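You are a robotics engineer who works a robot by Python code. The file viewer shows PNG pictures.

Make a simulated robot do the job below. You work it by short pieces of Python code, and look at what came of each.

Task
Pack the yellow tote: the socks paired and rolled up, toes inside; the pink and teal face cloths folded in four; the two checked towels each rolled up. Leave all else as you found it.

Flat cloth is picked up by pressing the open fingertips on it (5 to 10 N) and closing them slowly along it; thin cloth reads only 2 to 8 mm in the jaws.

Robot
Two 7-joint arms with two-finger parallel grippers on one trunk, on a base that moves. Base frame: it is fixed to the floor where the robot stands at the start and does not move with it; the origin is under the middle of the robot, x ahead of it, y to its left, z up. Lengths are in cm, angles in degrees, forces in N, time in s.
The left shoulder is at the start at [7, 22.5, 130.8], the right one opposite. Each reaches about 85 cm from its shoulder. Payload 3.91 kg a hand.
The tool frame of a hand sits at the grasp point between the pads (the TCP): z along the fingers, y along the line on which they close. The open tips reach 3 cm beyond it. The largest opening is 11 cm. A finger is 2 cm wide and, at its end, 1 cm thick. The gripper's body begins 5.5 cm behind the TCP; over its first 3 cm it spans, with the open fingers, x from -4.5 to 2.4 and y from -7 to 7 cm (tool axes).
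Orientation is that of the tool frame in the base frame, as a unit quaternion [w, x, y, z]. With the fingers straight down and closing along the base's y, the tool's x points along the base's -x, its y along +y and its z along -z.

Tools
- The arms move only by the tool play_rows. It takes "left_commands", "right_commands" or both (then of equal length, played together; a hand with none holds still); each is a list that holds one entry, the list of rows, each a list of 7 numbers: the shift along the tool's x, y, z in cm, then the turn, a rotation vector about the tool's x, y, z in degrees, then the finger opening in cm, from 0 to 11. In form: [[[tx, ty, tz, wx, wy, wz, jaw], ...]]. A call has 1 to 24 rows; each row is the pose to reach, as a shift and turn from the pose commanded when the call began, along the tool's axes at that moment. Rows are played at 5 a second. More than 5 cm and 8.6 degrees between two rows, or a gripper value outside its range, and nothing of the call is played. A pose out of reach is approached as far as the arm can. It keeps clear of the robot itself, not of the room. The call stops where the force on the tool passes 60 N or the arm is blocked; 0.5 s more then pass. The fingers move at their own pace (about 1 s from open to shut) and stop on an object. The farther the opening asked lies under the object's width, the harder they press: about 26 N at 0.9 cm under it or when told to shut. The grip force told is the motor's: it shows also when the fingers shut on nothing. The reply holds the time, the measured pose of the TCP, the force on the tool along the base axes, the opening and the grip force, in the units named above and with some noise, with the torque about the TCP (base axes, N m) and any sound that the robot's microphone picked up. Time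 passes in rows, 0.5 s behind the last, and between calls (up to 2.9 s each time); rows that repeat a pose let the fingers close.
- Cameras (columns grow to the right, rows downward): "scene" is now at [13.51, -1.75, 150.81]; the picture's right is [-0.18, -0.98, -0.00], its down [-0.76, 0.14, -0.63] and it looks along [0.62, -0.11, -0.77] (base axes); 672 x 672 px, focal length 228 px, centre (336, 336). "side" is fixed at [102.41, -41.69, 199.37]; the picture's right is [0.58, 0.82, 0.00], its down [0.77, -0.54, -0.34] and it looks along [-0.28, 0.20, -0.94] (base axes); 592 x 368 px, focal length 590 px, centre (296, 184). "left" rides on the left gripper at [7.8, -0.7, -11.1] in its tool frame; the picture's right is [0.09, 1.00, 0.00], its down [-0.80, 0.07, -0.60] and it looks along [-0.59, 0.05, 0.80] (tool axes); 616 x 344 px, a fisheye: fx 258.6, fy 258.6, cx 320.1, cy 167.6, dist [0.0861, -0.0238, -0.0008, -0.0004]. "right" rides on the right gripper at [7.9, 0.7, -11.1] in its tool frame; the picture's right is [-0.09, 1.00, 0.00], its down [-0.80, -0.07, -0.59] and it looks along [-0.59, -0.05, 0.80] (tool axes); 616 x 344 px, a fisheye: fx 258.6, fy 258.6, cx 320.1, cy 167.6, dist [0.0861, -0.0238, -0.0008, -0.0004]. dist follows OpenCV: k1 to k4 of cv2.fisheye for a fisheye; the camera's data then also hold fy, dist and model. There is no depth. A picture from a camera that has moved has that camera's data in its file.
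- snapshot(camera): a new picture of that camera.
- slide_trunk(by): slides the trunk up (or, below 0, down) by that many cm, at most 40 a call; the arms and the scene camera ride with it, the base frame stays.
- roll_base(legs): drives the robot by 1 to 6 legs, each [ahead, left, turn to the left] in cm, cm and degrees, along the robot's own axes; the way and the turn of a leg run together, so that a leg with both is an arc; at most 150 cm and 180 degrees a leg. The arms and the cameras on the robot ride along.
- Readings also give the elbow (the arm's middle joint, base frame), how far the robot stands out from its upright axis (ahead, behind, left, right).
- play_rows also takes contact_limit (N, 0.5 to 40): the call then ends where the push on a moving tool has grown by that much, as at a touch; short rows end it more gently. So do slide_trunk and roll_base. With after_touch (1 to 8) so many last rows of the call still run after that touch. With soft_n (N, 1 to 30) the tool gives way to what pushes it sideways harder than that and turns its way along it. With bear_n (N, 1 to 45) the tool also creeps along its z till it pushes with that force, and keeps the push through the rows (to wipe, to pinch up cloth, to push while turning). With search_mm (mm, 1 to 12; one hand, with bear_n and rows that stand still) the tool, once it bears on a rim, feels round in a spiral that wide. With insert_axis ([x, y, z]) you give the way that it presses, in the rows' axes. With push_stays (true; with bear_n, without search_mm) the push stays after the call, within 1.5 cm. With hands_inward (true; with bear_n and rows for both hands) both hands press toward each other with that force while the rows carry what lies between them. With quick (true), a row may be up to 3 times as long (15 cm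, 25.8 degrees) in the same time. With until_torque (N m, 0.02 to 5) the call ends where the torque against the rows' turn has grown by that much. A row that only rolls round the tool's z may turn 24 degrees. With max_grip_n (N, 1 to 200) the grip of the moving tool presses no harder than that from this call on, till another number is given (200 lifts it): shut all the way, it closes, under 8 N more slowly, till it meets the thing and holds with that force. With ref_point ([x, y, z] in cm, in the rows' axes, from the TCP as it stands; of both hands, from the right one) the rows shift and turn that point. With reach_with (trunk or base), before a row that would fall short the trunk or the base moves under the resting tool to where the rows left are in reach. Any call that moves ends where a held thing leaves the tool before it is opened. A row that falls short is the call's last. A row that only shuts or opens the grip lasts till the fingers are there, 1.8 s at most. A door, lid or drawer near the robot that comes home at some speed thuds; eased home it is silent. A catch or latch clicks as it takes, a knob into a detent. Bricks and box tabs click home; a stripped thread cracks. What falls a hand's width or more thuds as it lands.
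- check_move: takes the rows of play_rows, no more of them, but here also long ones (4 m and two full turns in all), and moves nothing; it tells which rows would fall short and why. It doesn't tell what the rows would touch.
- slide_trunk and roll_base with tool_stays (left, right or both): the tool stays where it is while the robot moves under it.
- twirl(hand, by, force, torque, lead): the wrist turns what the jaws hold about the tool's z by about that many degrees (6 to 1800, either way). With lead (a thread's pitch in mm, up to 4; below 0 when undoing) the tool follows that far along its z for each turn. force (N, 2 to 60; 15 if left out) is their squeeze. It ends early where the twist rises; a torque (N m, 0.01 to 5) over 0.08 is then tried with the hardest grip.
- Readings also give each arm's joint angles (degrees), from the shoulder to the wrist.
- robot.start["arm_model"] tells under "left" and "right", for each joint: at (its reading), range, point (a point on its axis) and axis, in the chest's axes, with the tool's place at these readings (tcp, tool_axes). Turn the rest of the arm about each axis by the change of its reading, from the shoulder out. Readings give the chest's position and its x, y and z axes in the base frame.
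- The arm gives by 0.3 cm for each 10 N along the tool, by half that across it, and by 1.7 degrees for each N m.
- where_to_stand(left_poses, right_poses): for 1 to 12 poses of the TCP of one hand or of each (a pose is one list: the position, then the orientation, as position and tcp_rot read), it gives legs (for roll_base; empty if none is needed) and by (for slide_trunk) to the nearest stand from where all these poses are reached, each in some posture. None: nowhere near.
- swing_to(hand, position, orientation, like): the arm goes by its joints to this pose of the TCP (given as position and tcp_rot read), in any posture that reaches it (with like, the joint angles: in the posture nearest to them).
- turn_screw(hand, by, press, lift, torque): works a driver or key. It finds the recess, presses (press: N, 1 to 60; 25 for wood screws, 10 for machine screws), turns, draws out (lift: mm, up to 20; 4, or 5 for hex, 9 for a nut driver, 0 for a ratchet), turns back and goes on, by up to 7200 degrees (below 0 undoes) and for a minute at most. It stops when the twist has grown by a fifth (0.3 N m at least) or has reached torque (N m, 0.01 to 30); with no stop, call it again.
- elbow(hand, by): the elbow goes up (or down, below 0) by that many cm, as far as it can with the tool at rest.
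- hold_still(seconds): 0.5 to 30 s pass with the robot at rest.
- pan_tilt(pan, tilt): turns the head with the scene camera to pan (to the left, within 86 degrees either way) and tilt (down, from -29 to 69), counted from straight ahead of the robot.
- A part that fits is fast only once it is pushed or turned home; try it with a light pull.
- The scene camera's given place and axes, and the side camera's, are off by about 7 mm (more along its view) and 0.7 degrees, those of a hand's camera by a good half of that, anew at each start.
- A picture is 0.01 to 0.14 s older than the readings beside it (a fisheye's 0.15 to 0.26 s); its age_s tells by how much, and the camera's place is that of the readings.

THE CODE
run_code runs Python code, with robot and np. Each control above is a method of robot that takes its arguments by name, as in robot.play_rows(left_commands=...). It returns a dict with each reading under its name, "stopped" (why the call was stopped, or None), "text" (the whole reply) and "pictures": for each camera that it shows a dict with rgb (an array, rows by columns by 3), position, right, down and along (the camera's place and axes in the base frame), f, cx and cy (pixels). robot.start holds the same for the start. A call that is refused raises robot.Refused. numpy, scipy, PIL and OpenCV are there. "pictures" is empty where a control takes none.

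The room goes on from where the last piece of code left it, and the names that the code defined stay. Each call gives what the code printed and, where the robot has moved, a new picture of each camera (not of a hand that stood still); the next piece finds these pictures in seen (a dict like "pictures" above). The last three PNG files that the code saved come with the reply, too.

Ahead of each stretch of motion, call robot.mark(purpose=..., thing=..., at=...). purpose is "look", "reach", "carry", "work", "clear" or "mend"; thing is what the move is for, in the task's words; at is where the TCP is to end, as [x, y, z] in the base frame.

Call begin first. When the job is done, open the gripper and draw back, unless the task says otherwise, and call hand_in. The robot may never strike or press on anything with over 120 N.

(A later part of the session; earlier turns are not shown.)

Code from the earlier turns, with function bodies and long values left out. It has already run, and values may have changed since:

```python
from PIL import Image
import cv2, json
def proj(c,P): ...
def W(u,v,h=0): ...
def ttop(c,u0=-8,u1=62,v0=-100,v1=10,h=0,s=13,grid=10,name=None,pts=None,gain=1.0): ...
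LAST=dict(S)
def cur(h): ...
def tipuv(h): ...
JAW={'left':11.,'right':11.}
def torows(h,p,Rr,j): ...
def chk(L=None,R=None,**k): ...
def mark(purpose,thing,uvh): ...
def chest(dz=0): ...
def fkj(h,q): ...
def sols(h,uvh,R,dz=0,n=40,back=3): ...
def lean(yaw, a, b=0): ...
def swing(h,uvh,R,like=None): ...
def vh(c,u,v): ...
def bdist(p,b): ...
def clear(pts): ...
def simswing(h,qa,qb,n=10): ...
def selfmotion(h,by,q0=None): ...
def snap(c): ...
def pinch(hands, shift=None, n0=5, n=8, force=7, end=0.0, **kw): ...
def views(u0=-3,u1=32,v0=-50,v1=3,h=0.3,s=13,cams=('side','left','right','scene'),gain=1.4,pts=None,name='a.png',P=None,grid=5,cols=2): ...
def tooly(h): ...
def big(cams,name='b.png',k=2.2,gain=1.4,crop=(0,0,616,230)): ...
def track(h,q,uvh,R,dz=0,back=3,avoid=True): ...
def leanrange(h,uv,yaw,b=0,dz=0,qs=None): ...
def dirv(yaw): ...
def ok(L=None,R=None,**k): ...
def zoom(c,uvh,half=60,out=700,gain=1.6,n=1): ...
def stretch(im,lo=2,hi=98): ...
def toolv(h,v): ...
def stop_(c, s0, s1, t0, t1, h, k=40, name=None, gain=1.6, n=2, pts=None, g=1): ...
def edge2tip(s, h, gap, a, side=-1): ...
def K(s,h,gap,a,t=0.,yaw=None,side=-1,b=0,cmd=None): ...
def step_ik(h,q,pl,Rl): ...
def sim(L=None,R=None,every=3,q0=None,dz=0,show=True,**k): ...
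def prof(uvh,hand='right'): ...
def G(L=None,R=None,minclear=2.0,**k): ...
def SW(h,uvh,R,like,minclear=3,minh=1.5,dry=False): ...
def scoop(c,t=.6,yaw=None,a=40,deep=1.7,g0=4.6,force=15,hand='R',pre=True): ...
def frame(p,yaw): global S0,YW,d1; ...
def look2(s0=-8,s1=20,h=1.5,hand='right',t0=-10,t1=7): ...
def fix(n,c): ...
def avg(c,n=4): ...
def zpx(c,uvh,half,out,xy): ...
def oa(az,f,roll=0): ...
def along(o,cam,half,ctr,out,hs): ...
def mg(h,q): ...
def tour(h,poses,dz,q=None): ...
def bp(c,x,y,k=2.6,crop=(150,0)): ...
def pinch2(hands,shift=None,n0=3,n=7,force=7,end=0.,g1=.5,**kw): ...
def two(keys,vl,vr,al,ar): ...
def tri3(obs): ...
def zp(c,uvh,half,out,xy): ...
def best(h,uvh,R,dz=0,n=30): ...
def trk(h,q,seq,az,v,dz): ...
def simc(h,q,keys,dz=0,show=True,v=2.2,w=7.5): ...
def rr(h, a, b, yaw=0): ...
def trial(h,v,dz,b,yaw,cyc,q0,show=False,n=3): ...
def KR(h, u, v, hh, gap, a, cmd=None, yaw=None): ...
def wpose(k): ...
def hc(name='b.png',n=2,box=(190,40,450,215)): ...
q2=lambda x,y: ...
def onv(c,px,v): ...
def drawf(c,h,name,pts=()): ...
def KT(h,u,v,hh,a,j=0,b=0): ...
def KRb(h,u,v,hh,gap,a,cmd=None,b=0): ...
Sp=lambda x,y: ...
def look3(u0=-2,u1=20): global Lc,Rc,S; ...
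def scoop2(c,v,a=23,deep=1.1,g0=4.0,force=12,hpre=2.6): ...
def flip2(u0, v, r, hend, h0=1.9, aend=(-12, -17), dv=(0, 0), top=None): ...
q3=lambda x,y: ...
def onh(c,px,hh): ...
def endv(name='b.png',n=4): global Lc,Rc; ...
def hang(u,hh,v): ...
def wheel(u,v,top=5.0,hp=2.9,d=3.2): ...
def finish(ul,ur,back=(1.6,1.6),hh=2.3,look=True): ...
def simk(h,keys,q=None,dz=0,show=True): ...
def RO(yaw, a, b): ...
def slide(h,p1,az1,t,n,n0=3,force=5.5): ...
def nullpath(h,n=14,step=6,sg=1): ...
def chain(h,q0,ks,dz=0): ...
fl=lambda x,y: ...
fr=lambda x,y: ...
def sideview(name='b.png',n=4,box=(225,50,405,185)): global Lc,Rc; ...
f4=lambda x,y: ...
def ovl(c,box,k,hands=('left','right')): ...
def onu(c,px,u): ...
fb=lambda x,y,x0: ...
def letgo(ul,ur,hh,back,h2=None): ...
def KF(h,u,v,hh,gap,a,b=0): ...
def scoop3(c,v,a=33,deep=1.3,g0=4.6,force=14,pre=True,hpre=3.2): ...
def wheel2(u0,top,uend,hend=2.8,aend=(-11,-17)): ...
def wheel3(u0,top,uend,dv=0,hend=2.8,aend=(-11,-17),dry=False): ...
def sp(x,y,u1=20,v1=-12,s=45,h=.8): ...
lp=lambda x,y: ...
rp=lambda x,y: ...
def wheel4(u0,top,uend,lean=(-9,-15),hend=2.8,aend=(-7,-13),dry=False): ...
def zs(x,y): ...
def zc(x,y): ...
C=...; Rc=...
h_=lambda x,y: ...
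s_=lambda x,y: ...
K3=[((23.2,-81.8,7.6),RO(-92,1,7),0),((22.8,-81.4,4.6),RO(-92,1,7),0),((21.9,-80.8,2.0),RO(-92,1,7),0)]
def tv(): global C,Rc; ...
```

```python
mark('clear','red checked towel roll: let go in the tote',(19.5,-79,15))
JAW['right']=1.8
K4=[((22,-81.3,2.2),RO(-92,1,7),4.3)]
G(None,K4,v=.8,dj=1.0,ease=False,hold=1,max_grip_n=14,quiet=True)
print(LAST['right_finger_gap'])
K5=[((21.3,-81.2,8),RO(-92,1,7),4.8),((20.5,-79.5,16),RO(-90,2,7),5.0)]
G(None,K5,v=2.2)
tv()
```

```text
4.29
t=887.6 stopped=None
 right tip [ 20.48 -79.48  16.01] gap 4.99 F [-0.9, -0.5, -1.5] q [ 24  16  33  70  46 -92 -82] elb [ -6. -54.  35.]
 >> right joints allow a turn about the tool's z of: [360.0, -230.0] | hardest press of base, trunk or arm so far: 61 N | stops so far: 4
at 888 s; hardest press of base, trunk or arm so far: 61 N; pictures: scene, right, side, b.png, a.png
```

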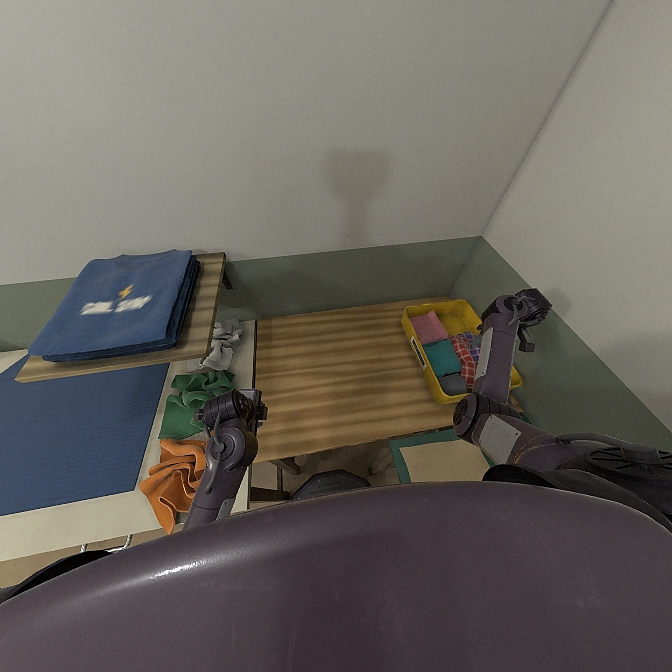

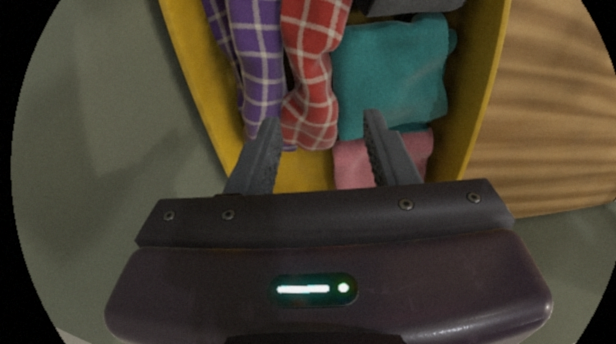

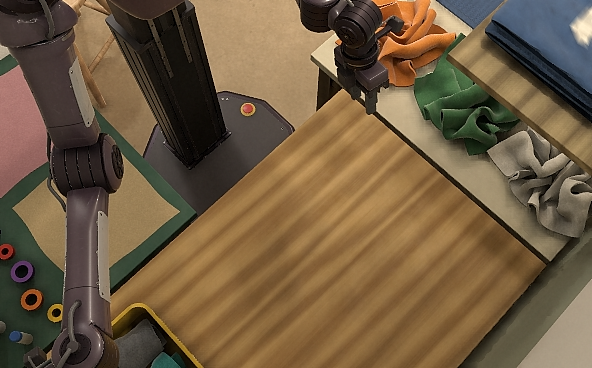

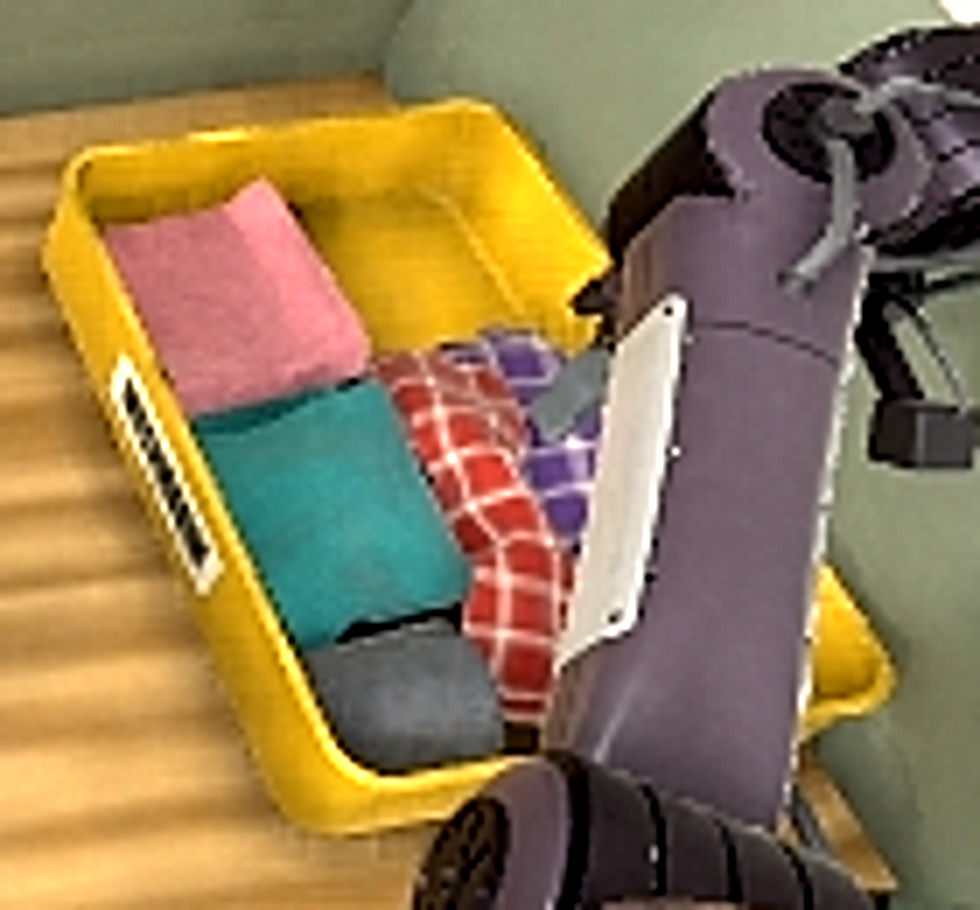

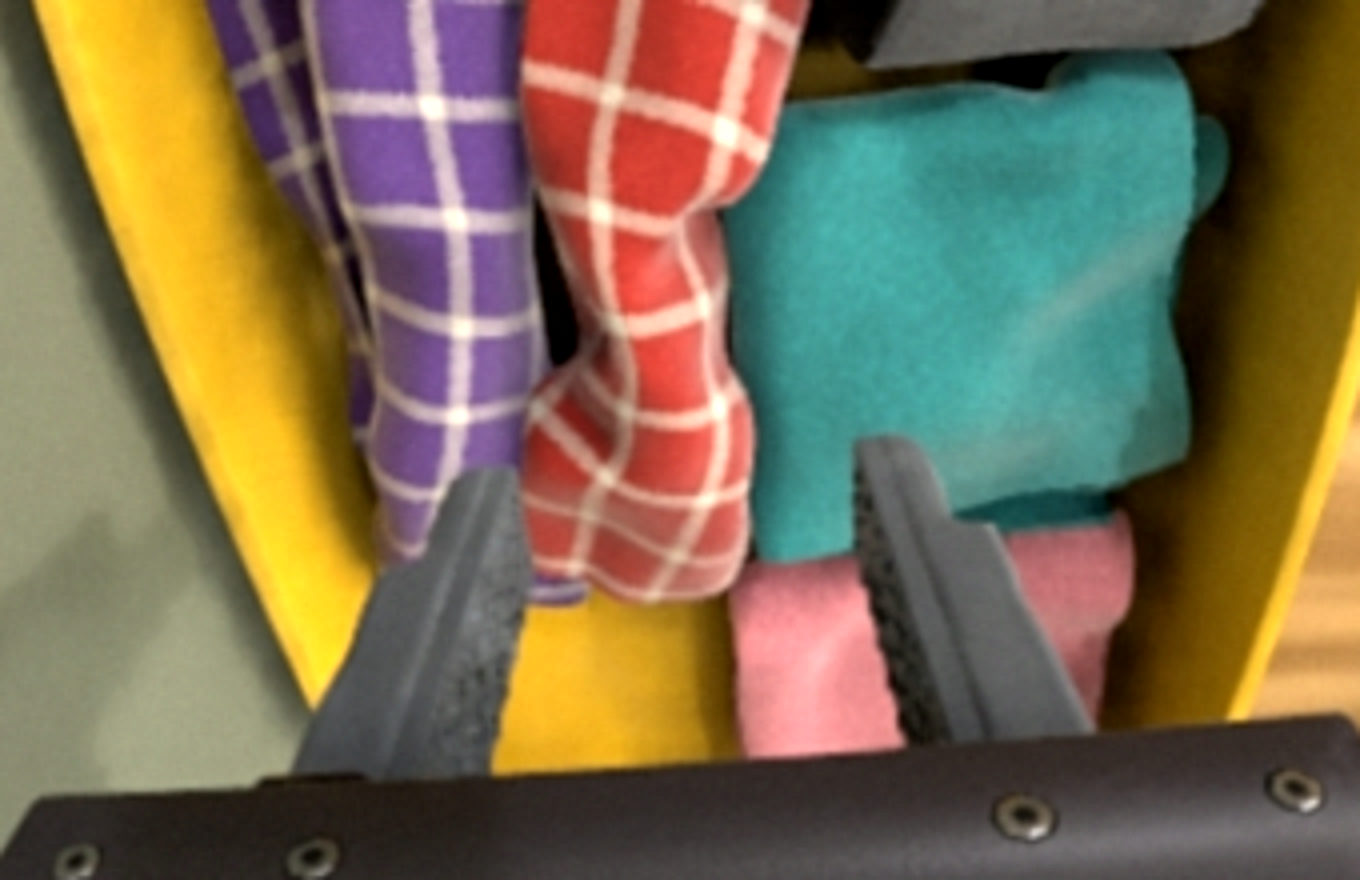

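```python
K6=[((13,-74,18),RO(-82,4,5),5.0)]
K7=[((12,-48,16),RO(-35,10,2),5.0)]
print(ok(None,K6+K7,v=3))
o=sim(None,K6+K7,v=3,every=2)
if o['right'][1][0]>5:
    mark('clear','draw back from the yellow tote',(12,-48,16))
    G(None,K6,v=3)
    tv()
```

```text
14 rows: every row is in reach
r 0 err 0.0 [ 22  16  33  73  47 -94 -83] elb [ -8. -54.  34.] (9.0, 'Rwall', 3)
r 2 err 0.0 [   9   15   29   89   49 -102  -84] elb [-13. -54.  32.] (12.1, 'Rwall', 3)
r 4 err 0.0 [   0   13   25  101   50 -104  -86] elb [-18. -52.  31.] (12.3, 'Rshelf', 1)
r 6 err 0.0 [  -7   10   18  110   49 -104  -87] elb [-21. -51.  31.] (12.9, 'Rshelf', 1)
r 8 err 0.0 [ -12   10   10  116   48 -101  -86] elb [-24. -50.  31.] (13.3, 'Rshelf', 1)
r 10 err 0.0 [-15  11   0 119  46 -99 -84] elb [-25. -51.  31.] (12.8, 'Rshelf', 1)
r 12 err 0.0 [-15  14 -10 120  43 -96 -81] elb [-25. -52.  32.] (11.8, 'Rshelf', 1)
r 13 err 0.0 [-14  14 -13 119  43 -96 -80] elb [-25. -52.  32.] (11.6, 'Rshelf', 1)
right worst (9.0, 'Rwall', 3)
t=889.2 stopped=None
 right tip [ 12.98 -74.06  18.01] gap 4.99 F [0.2, -0.2, -1.7] q [   4   14   28   96   48 -104  -84] elb [-16. -53.  32.]
 >> right joints allow a turn about the tool's z of: [30.0, -170.0] | hardest press of base, trunk or arm so far: 61 N | stops so far: 4
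at 889 s; hardest press of base, trunk or arm so far: 61 N; pictures: scene, right, side, b.png, a.png
```

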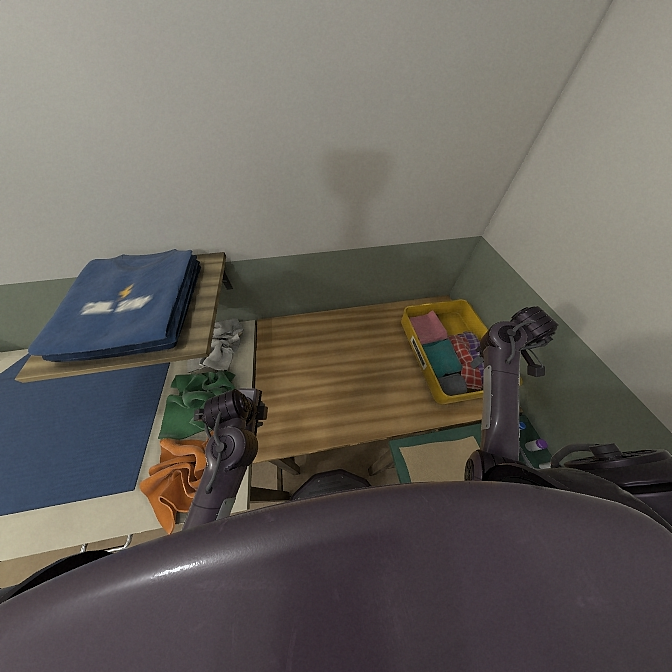

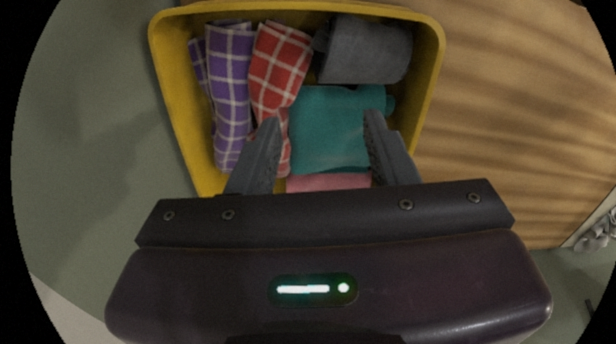

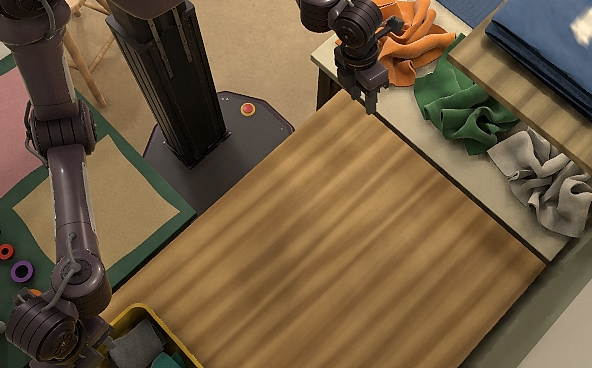

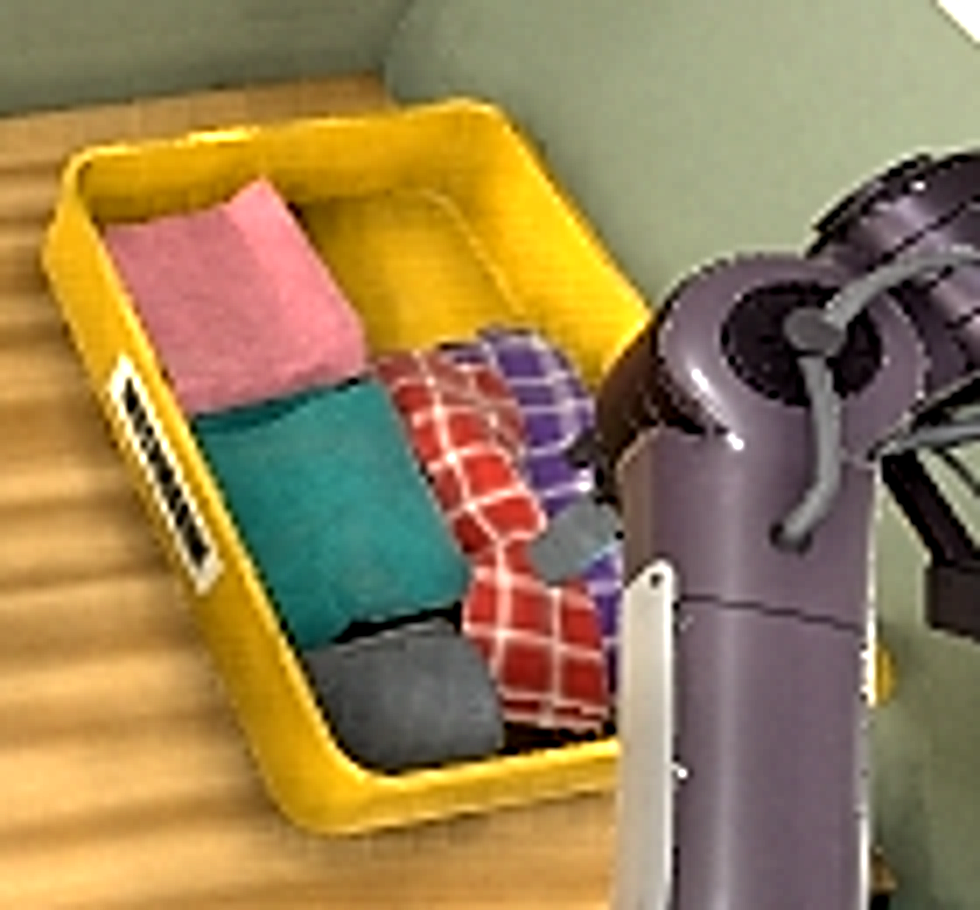

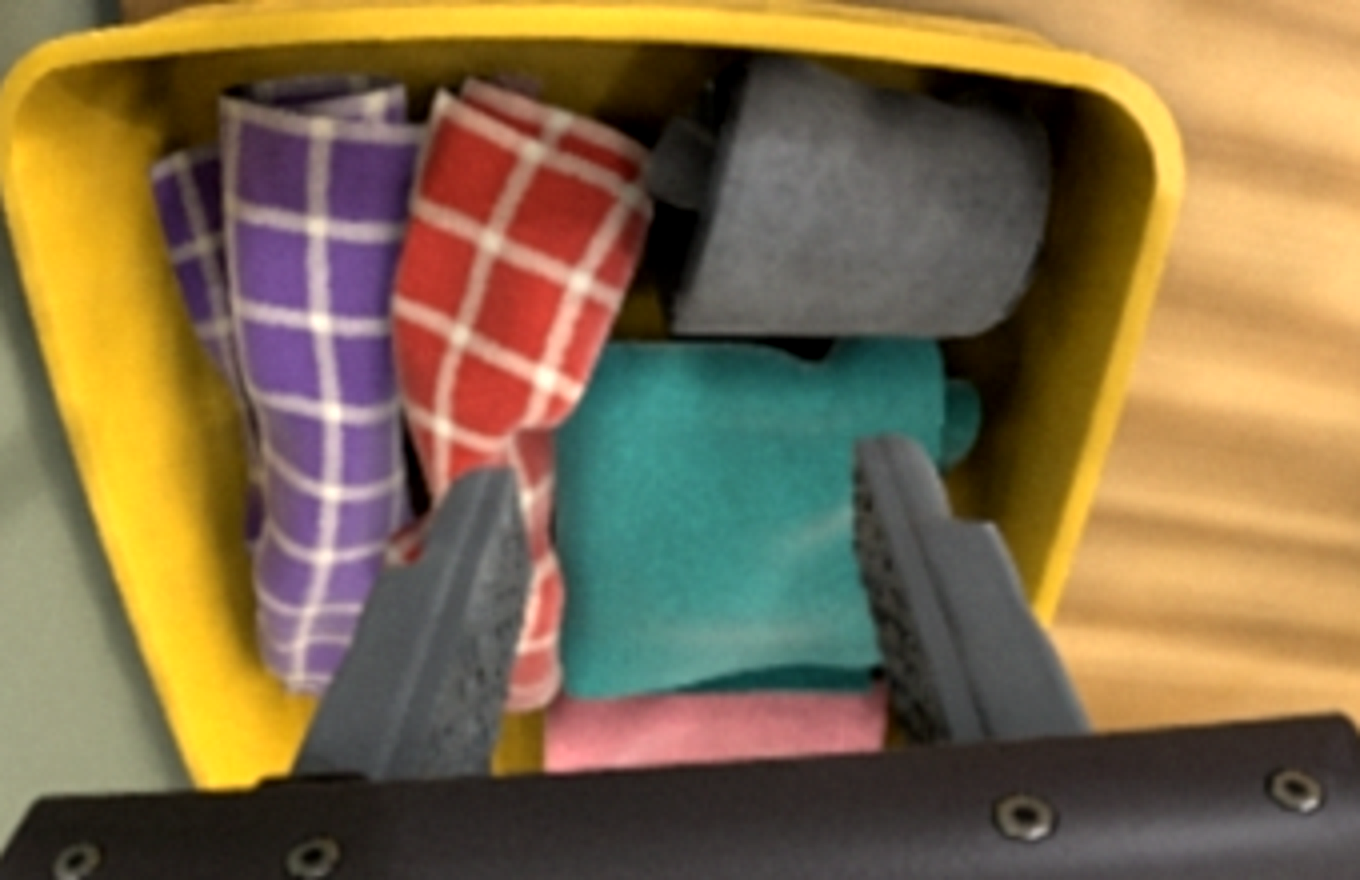

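```python
Rn=avg('right',12)
Image.fromarray((255*(np.array(Image.fromarray(Rn['rgb'][5:125,170:430]).resize((1300,600),Image.LANCZOS))/255.)**.6).astype(np.uint8)).save('c.png')
G(None,[((12,-48,16),RO(-35,10,2),6.0)],v=3)
C=avg('scene',14);S=avg('side',6)
Image.fromarray(stretch(ttop(C,2,54,-98,-58,2,20,5))).save('a.png')
s0=robot.start['pictures']['side']['rgb']
Image.fromarray(np.vstack([np.array(Image.fromarray(s0).resize((888,552))),np.array(Image.fromarray(S['rgb']).resize((888,552)))])).save('b.png')
```

```text
t=892.6 stopped=None
 right tip [ 11.96 -48.04  15.97] gap 6.00 F [-0.3, 0.2, 0.2] q [-14  15 -13 120  44 -96 -81] elb [-25. -52.  32.]
 >> right joints allow a turn about the tool's z of: [40.0, -150.0] | hardest press of base, trunk or arm so far: 61 N | stops so far: 4
at 893 s; hardest press of base, trunk or arm so far: 61 N; pictures: scene, right, side, c.png, a.png, b.png
```

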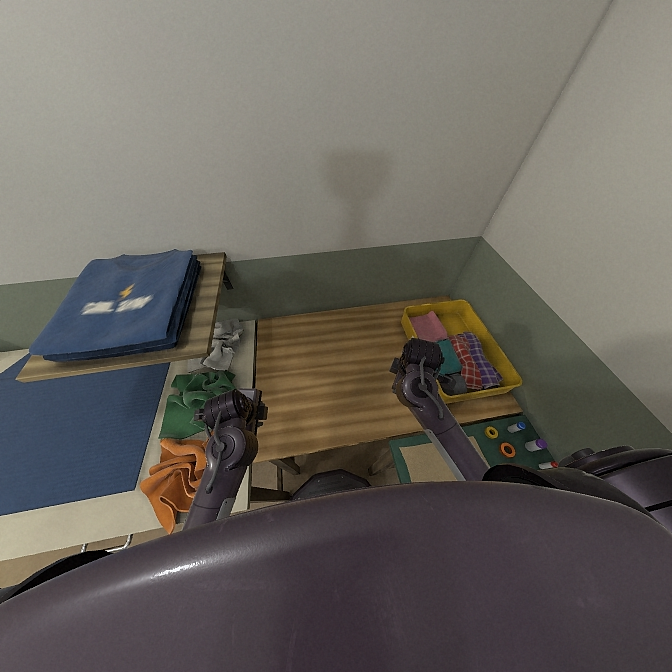

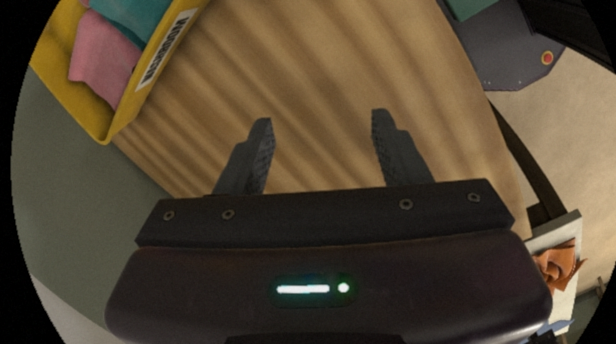

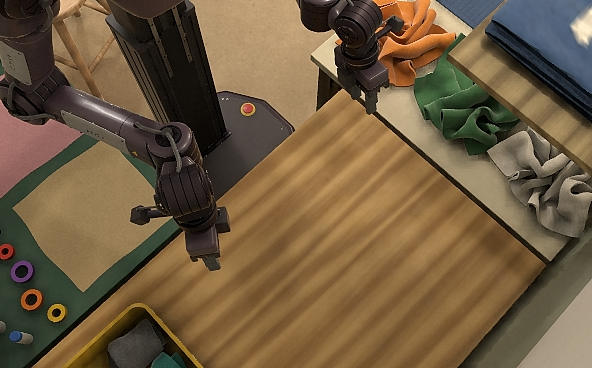

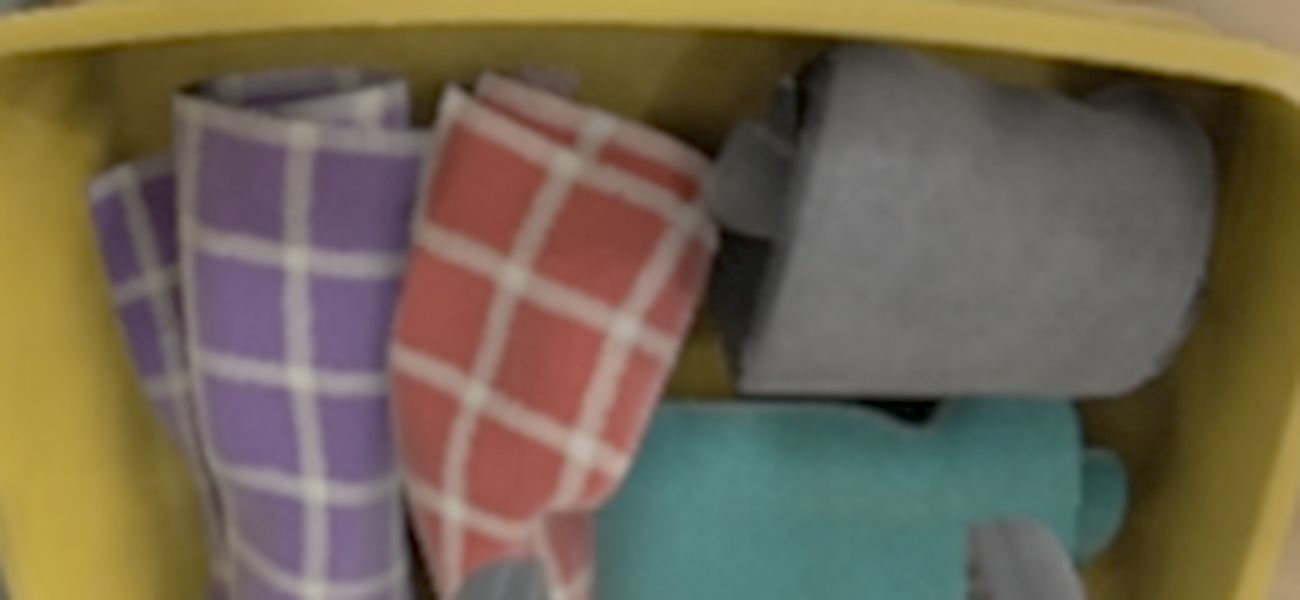

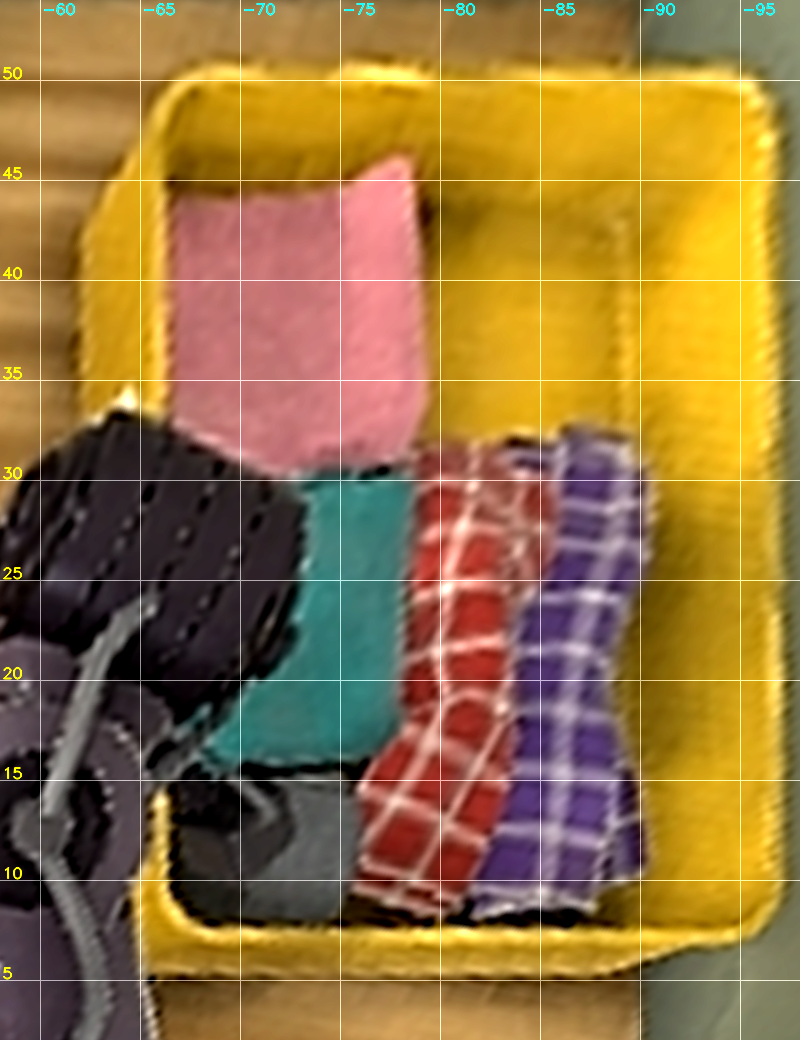

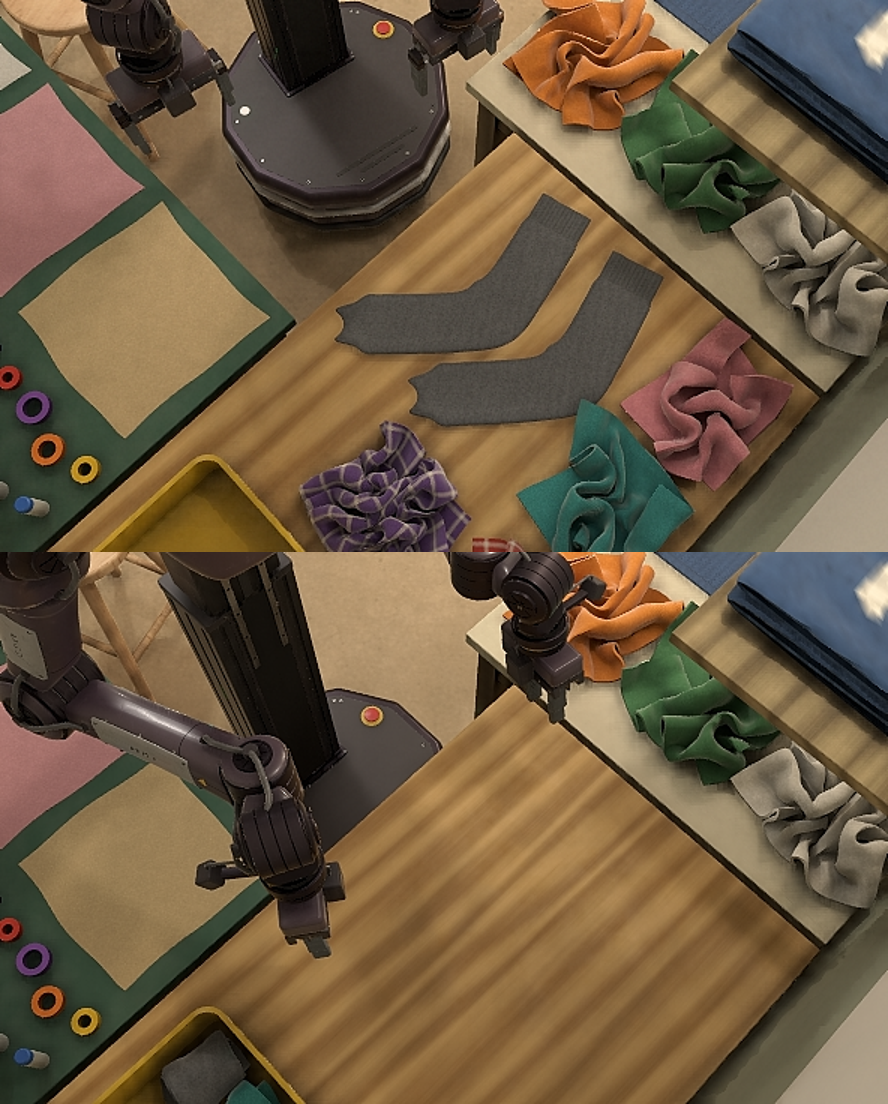

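```python
Rn=avg('right',16)
a=(255*(np.array(Image.fromarray(Rn['rgb'][0:150,20:220]).resize((1200,900),Image.LANCZOS))/255.)**.7).astype(np.uint8)
Image.fromarray(a).save('a.png')
d=np.abs(cv2.GaussianBlur(S['rgb'].astype(np.float32),(0,0),1)-cv2.GaussianBlur(s0.astype(np.float32),(0,0),1)).max(-1)
Image.fromarray(np.clip(d*4,0,255).astype(np.uint8)).resize((1184,736)).save('b.png')
Image.fromarray(np.hstack([robot.start['pictures']['scene']['rgb'],C['rgb']])).save('c.png')
```

```text
at 893 s; hardest press of base, trunk or arm so far: 61 N; pictures: a.png, b.png, c.png
```

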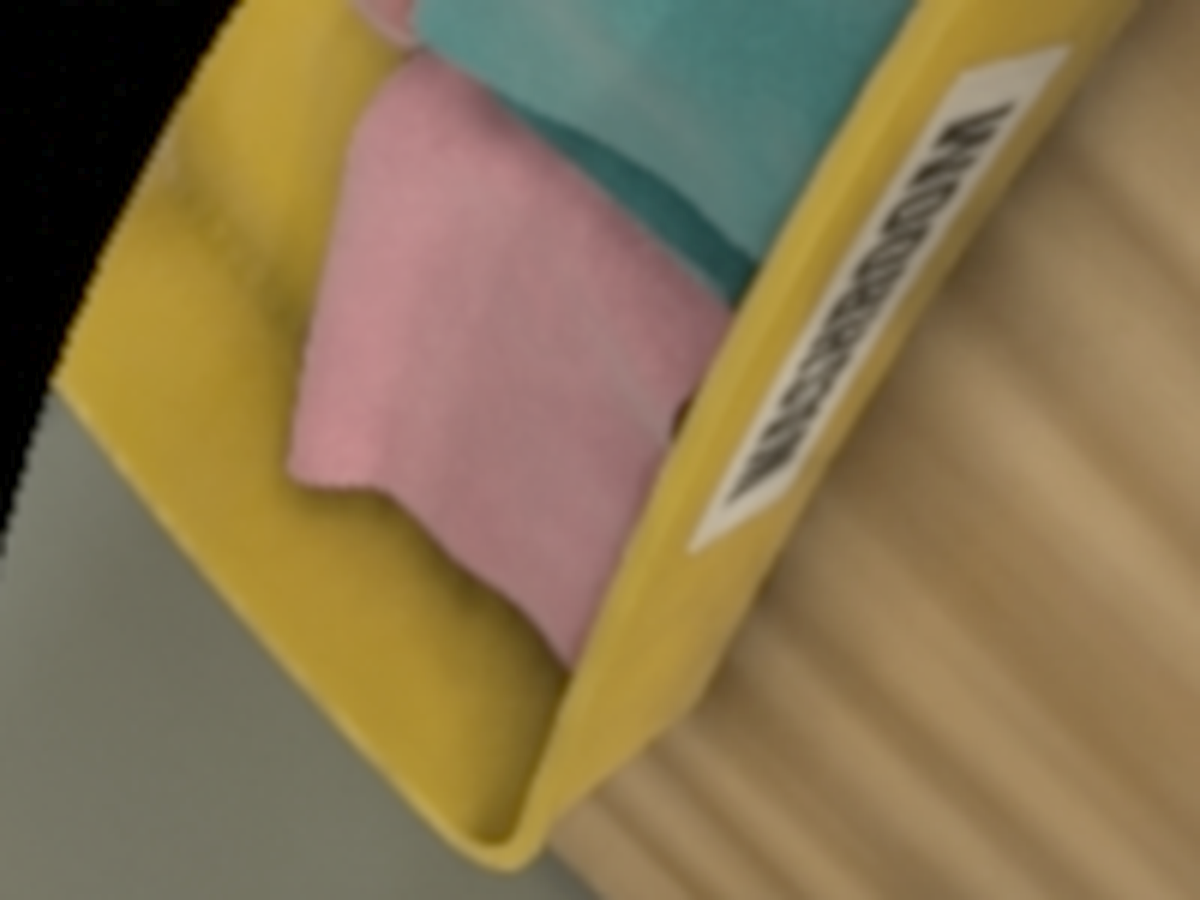

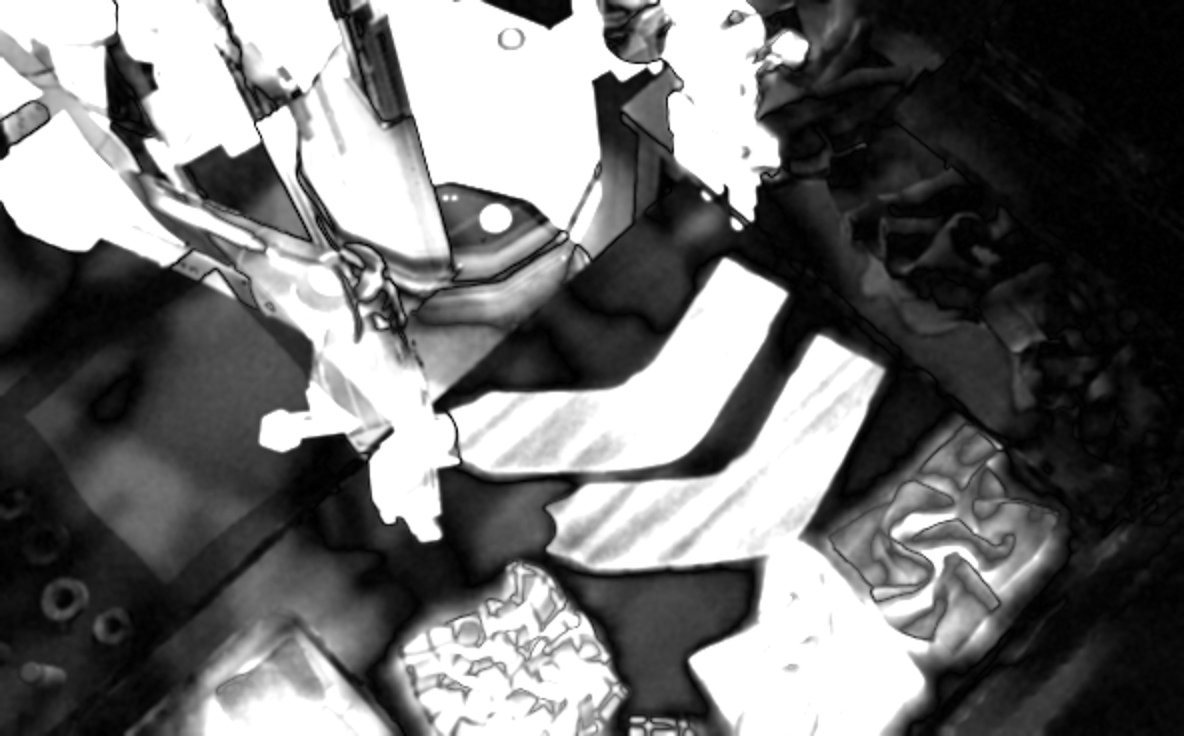

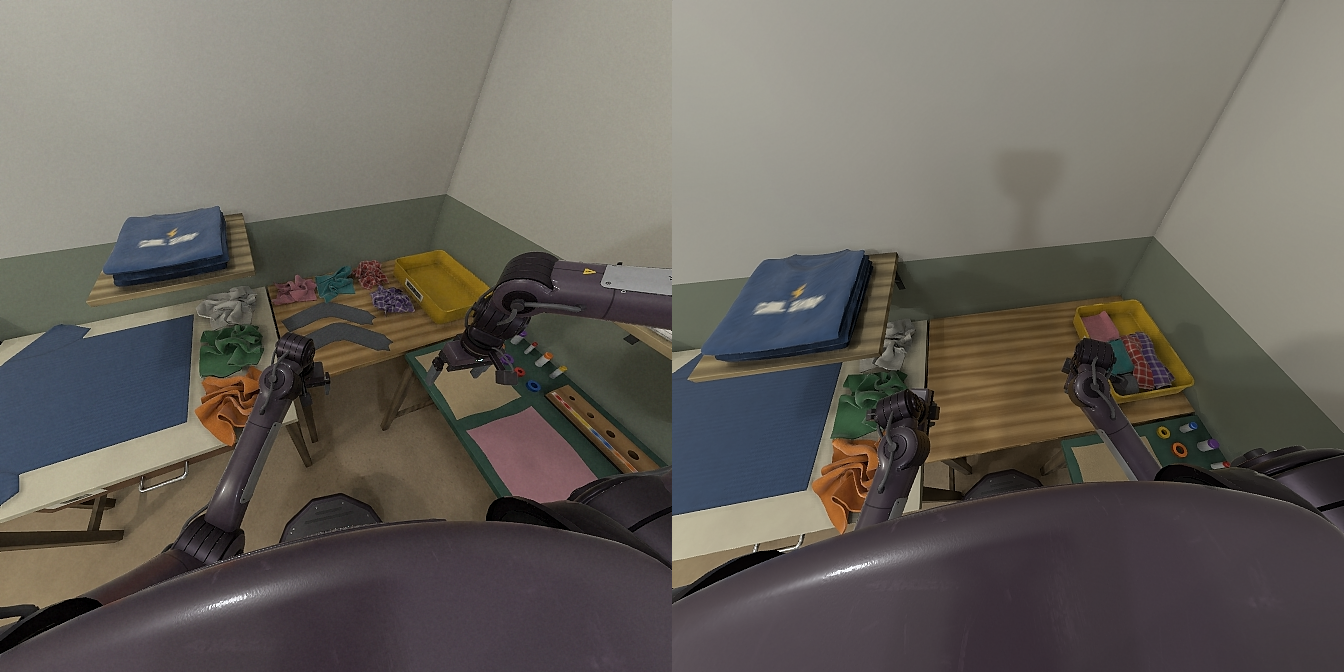

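```python
r_=lambda x,y:(x/6+20-.4,y/6-.4)
print('corner',tri3([(Rn,r_(290,470)),(C,s_(262,179))]))
print('kink',tri3([(Rn,r_(385,490)),(C,s_(228,206))]))
print('near right',tri3([(Rn,r_(420,55)),(C,s_(366,372))]))
print('rim corner',tri3([(Rn,r_(520,862)),(C,s_(72,158))]))
for hh in (2,3,4,5,6): print(hh,onh(Rn,r_(290,470),hh),onh(C,s_(262,179),hh),onh(Rn,r_(385,490),hh),onh(C,s_(228,206),hh))
```

```text
corner (array([ 44.13, -76.67,   4.77]), [0.24, 0.24])
kink (array([ 43.51, -74.42,   3.31]), [0.01, 0.01])
near right (array([ 28.98, -75.89,   5.39]), [0.05, 0.05])
rim corner (array([ 46.02, -64.07,   6.9 ]), [0.09, 0.09])
2 [ 48.65 -79.63   2.  ] [ 46.27 -78.34   2.  ] [ 45.45 -75.49   2.  ] [ 44.49 -75.27   2.  ]
3 [ 47.05 -78.67   3.  ] [ 45.49 -77.64   3.  ] [ 43.97 -74.68   3.  ] [ 43.74 -74.61   3.  ]
4 [ 45.45 -77.71   4.  ] [ 44.72 -76.94   4.  ] [ 42.48 -73.86   4.  ] [ 42.99 -73.95   4.  ]
5 [ 43.85 -76.74   5.  ] [ 43.95 -76.24   5.  ] [ 41.   -73.05   5.  ] [ 42.23 -73.29   5.  ]
6 [ 42.25 -75.78   6.  ] [ 43.17 -75.54   6.  ] [ 39.52 -72.24   6.  ] [ 41.48 -72.63   6.  ]
at 893 s; hardest press of base, trunk or arm so far: 61 N; pictures: none, as the robot has not moved
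```

Request:
hand_in()

```text
Handed in.
```

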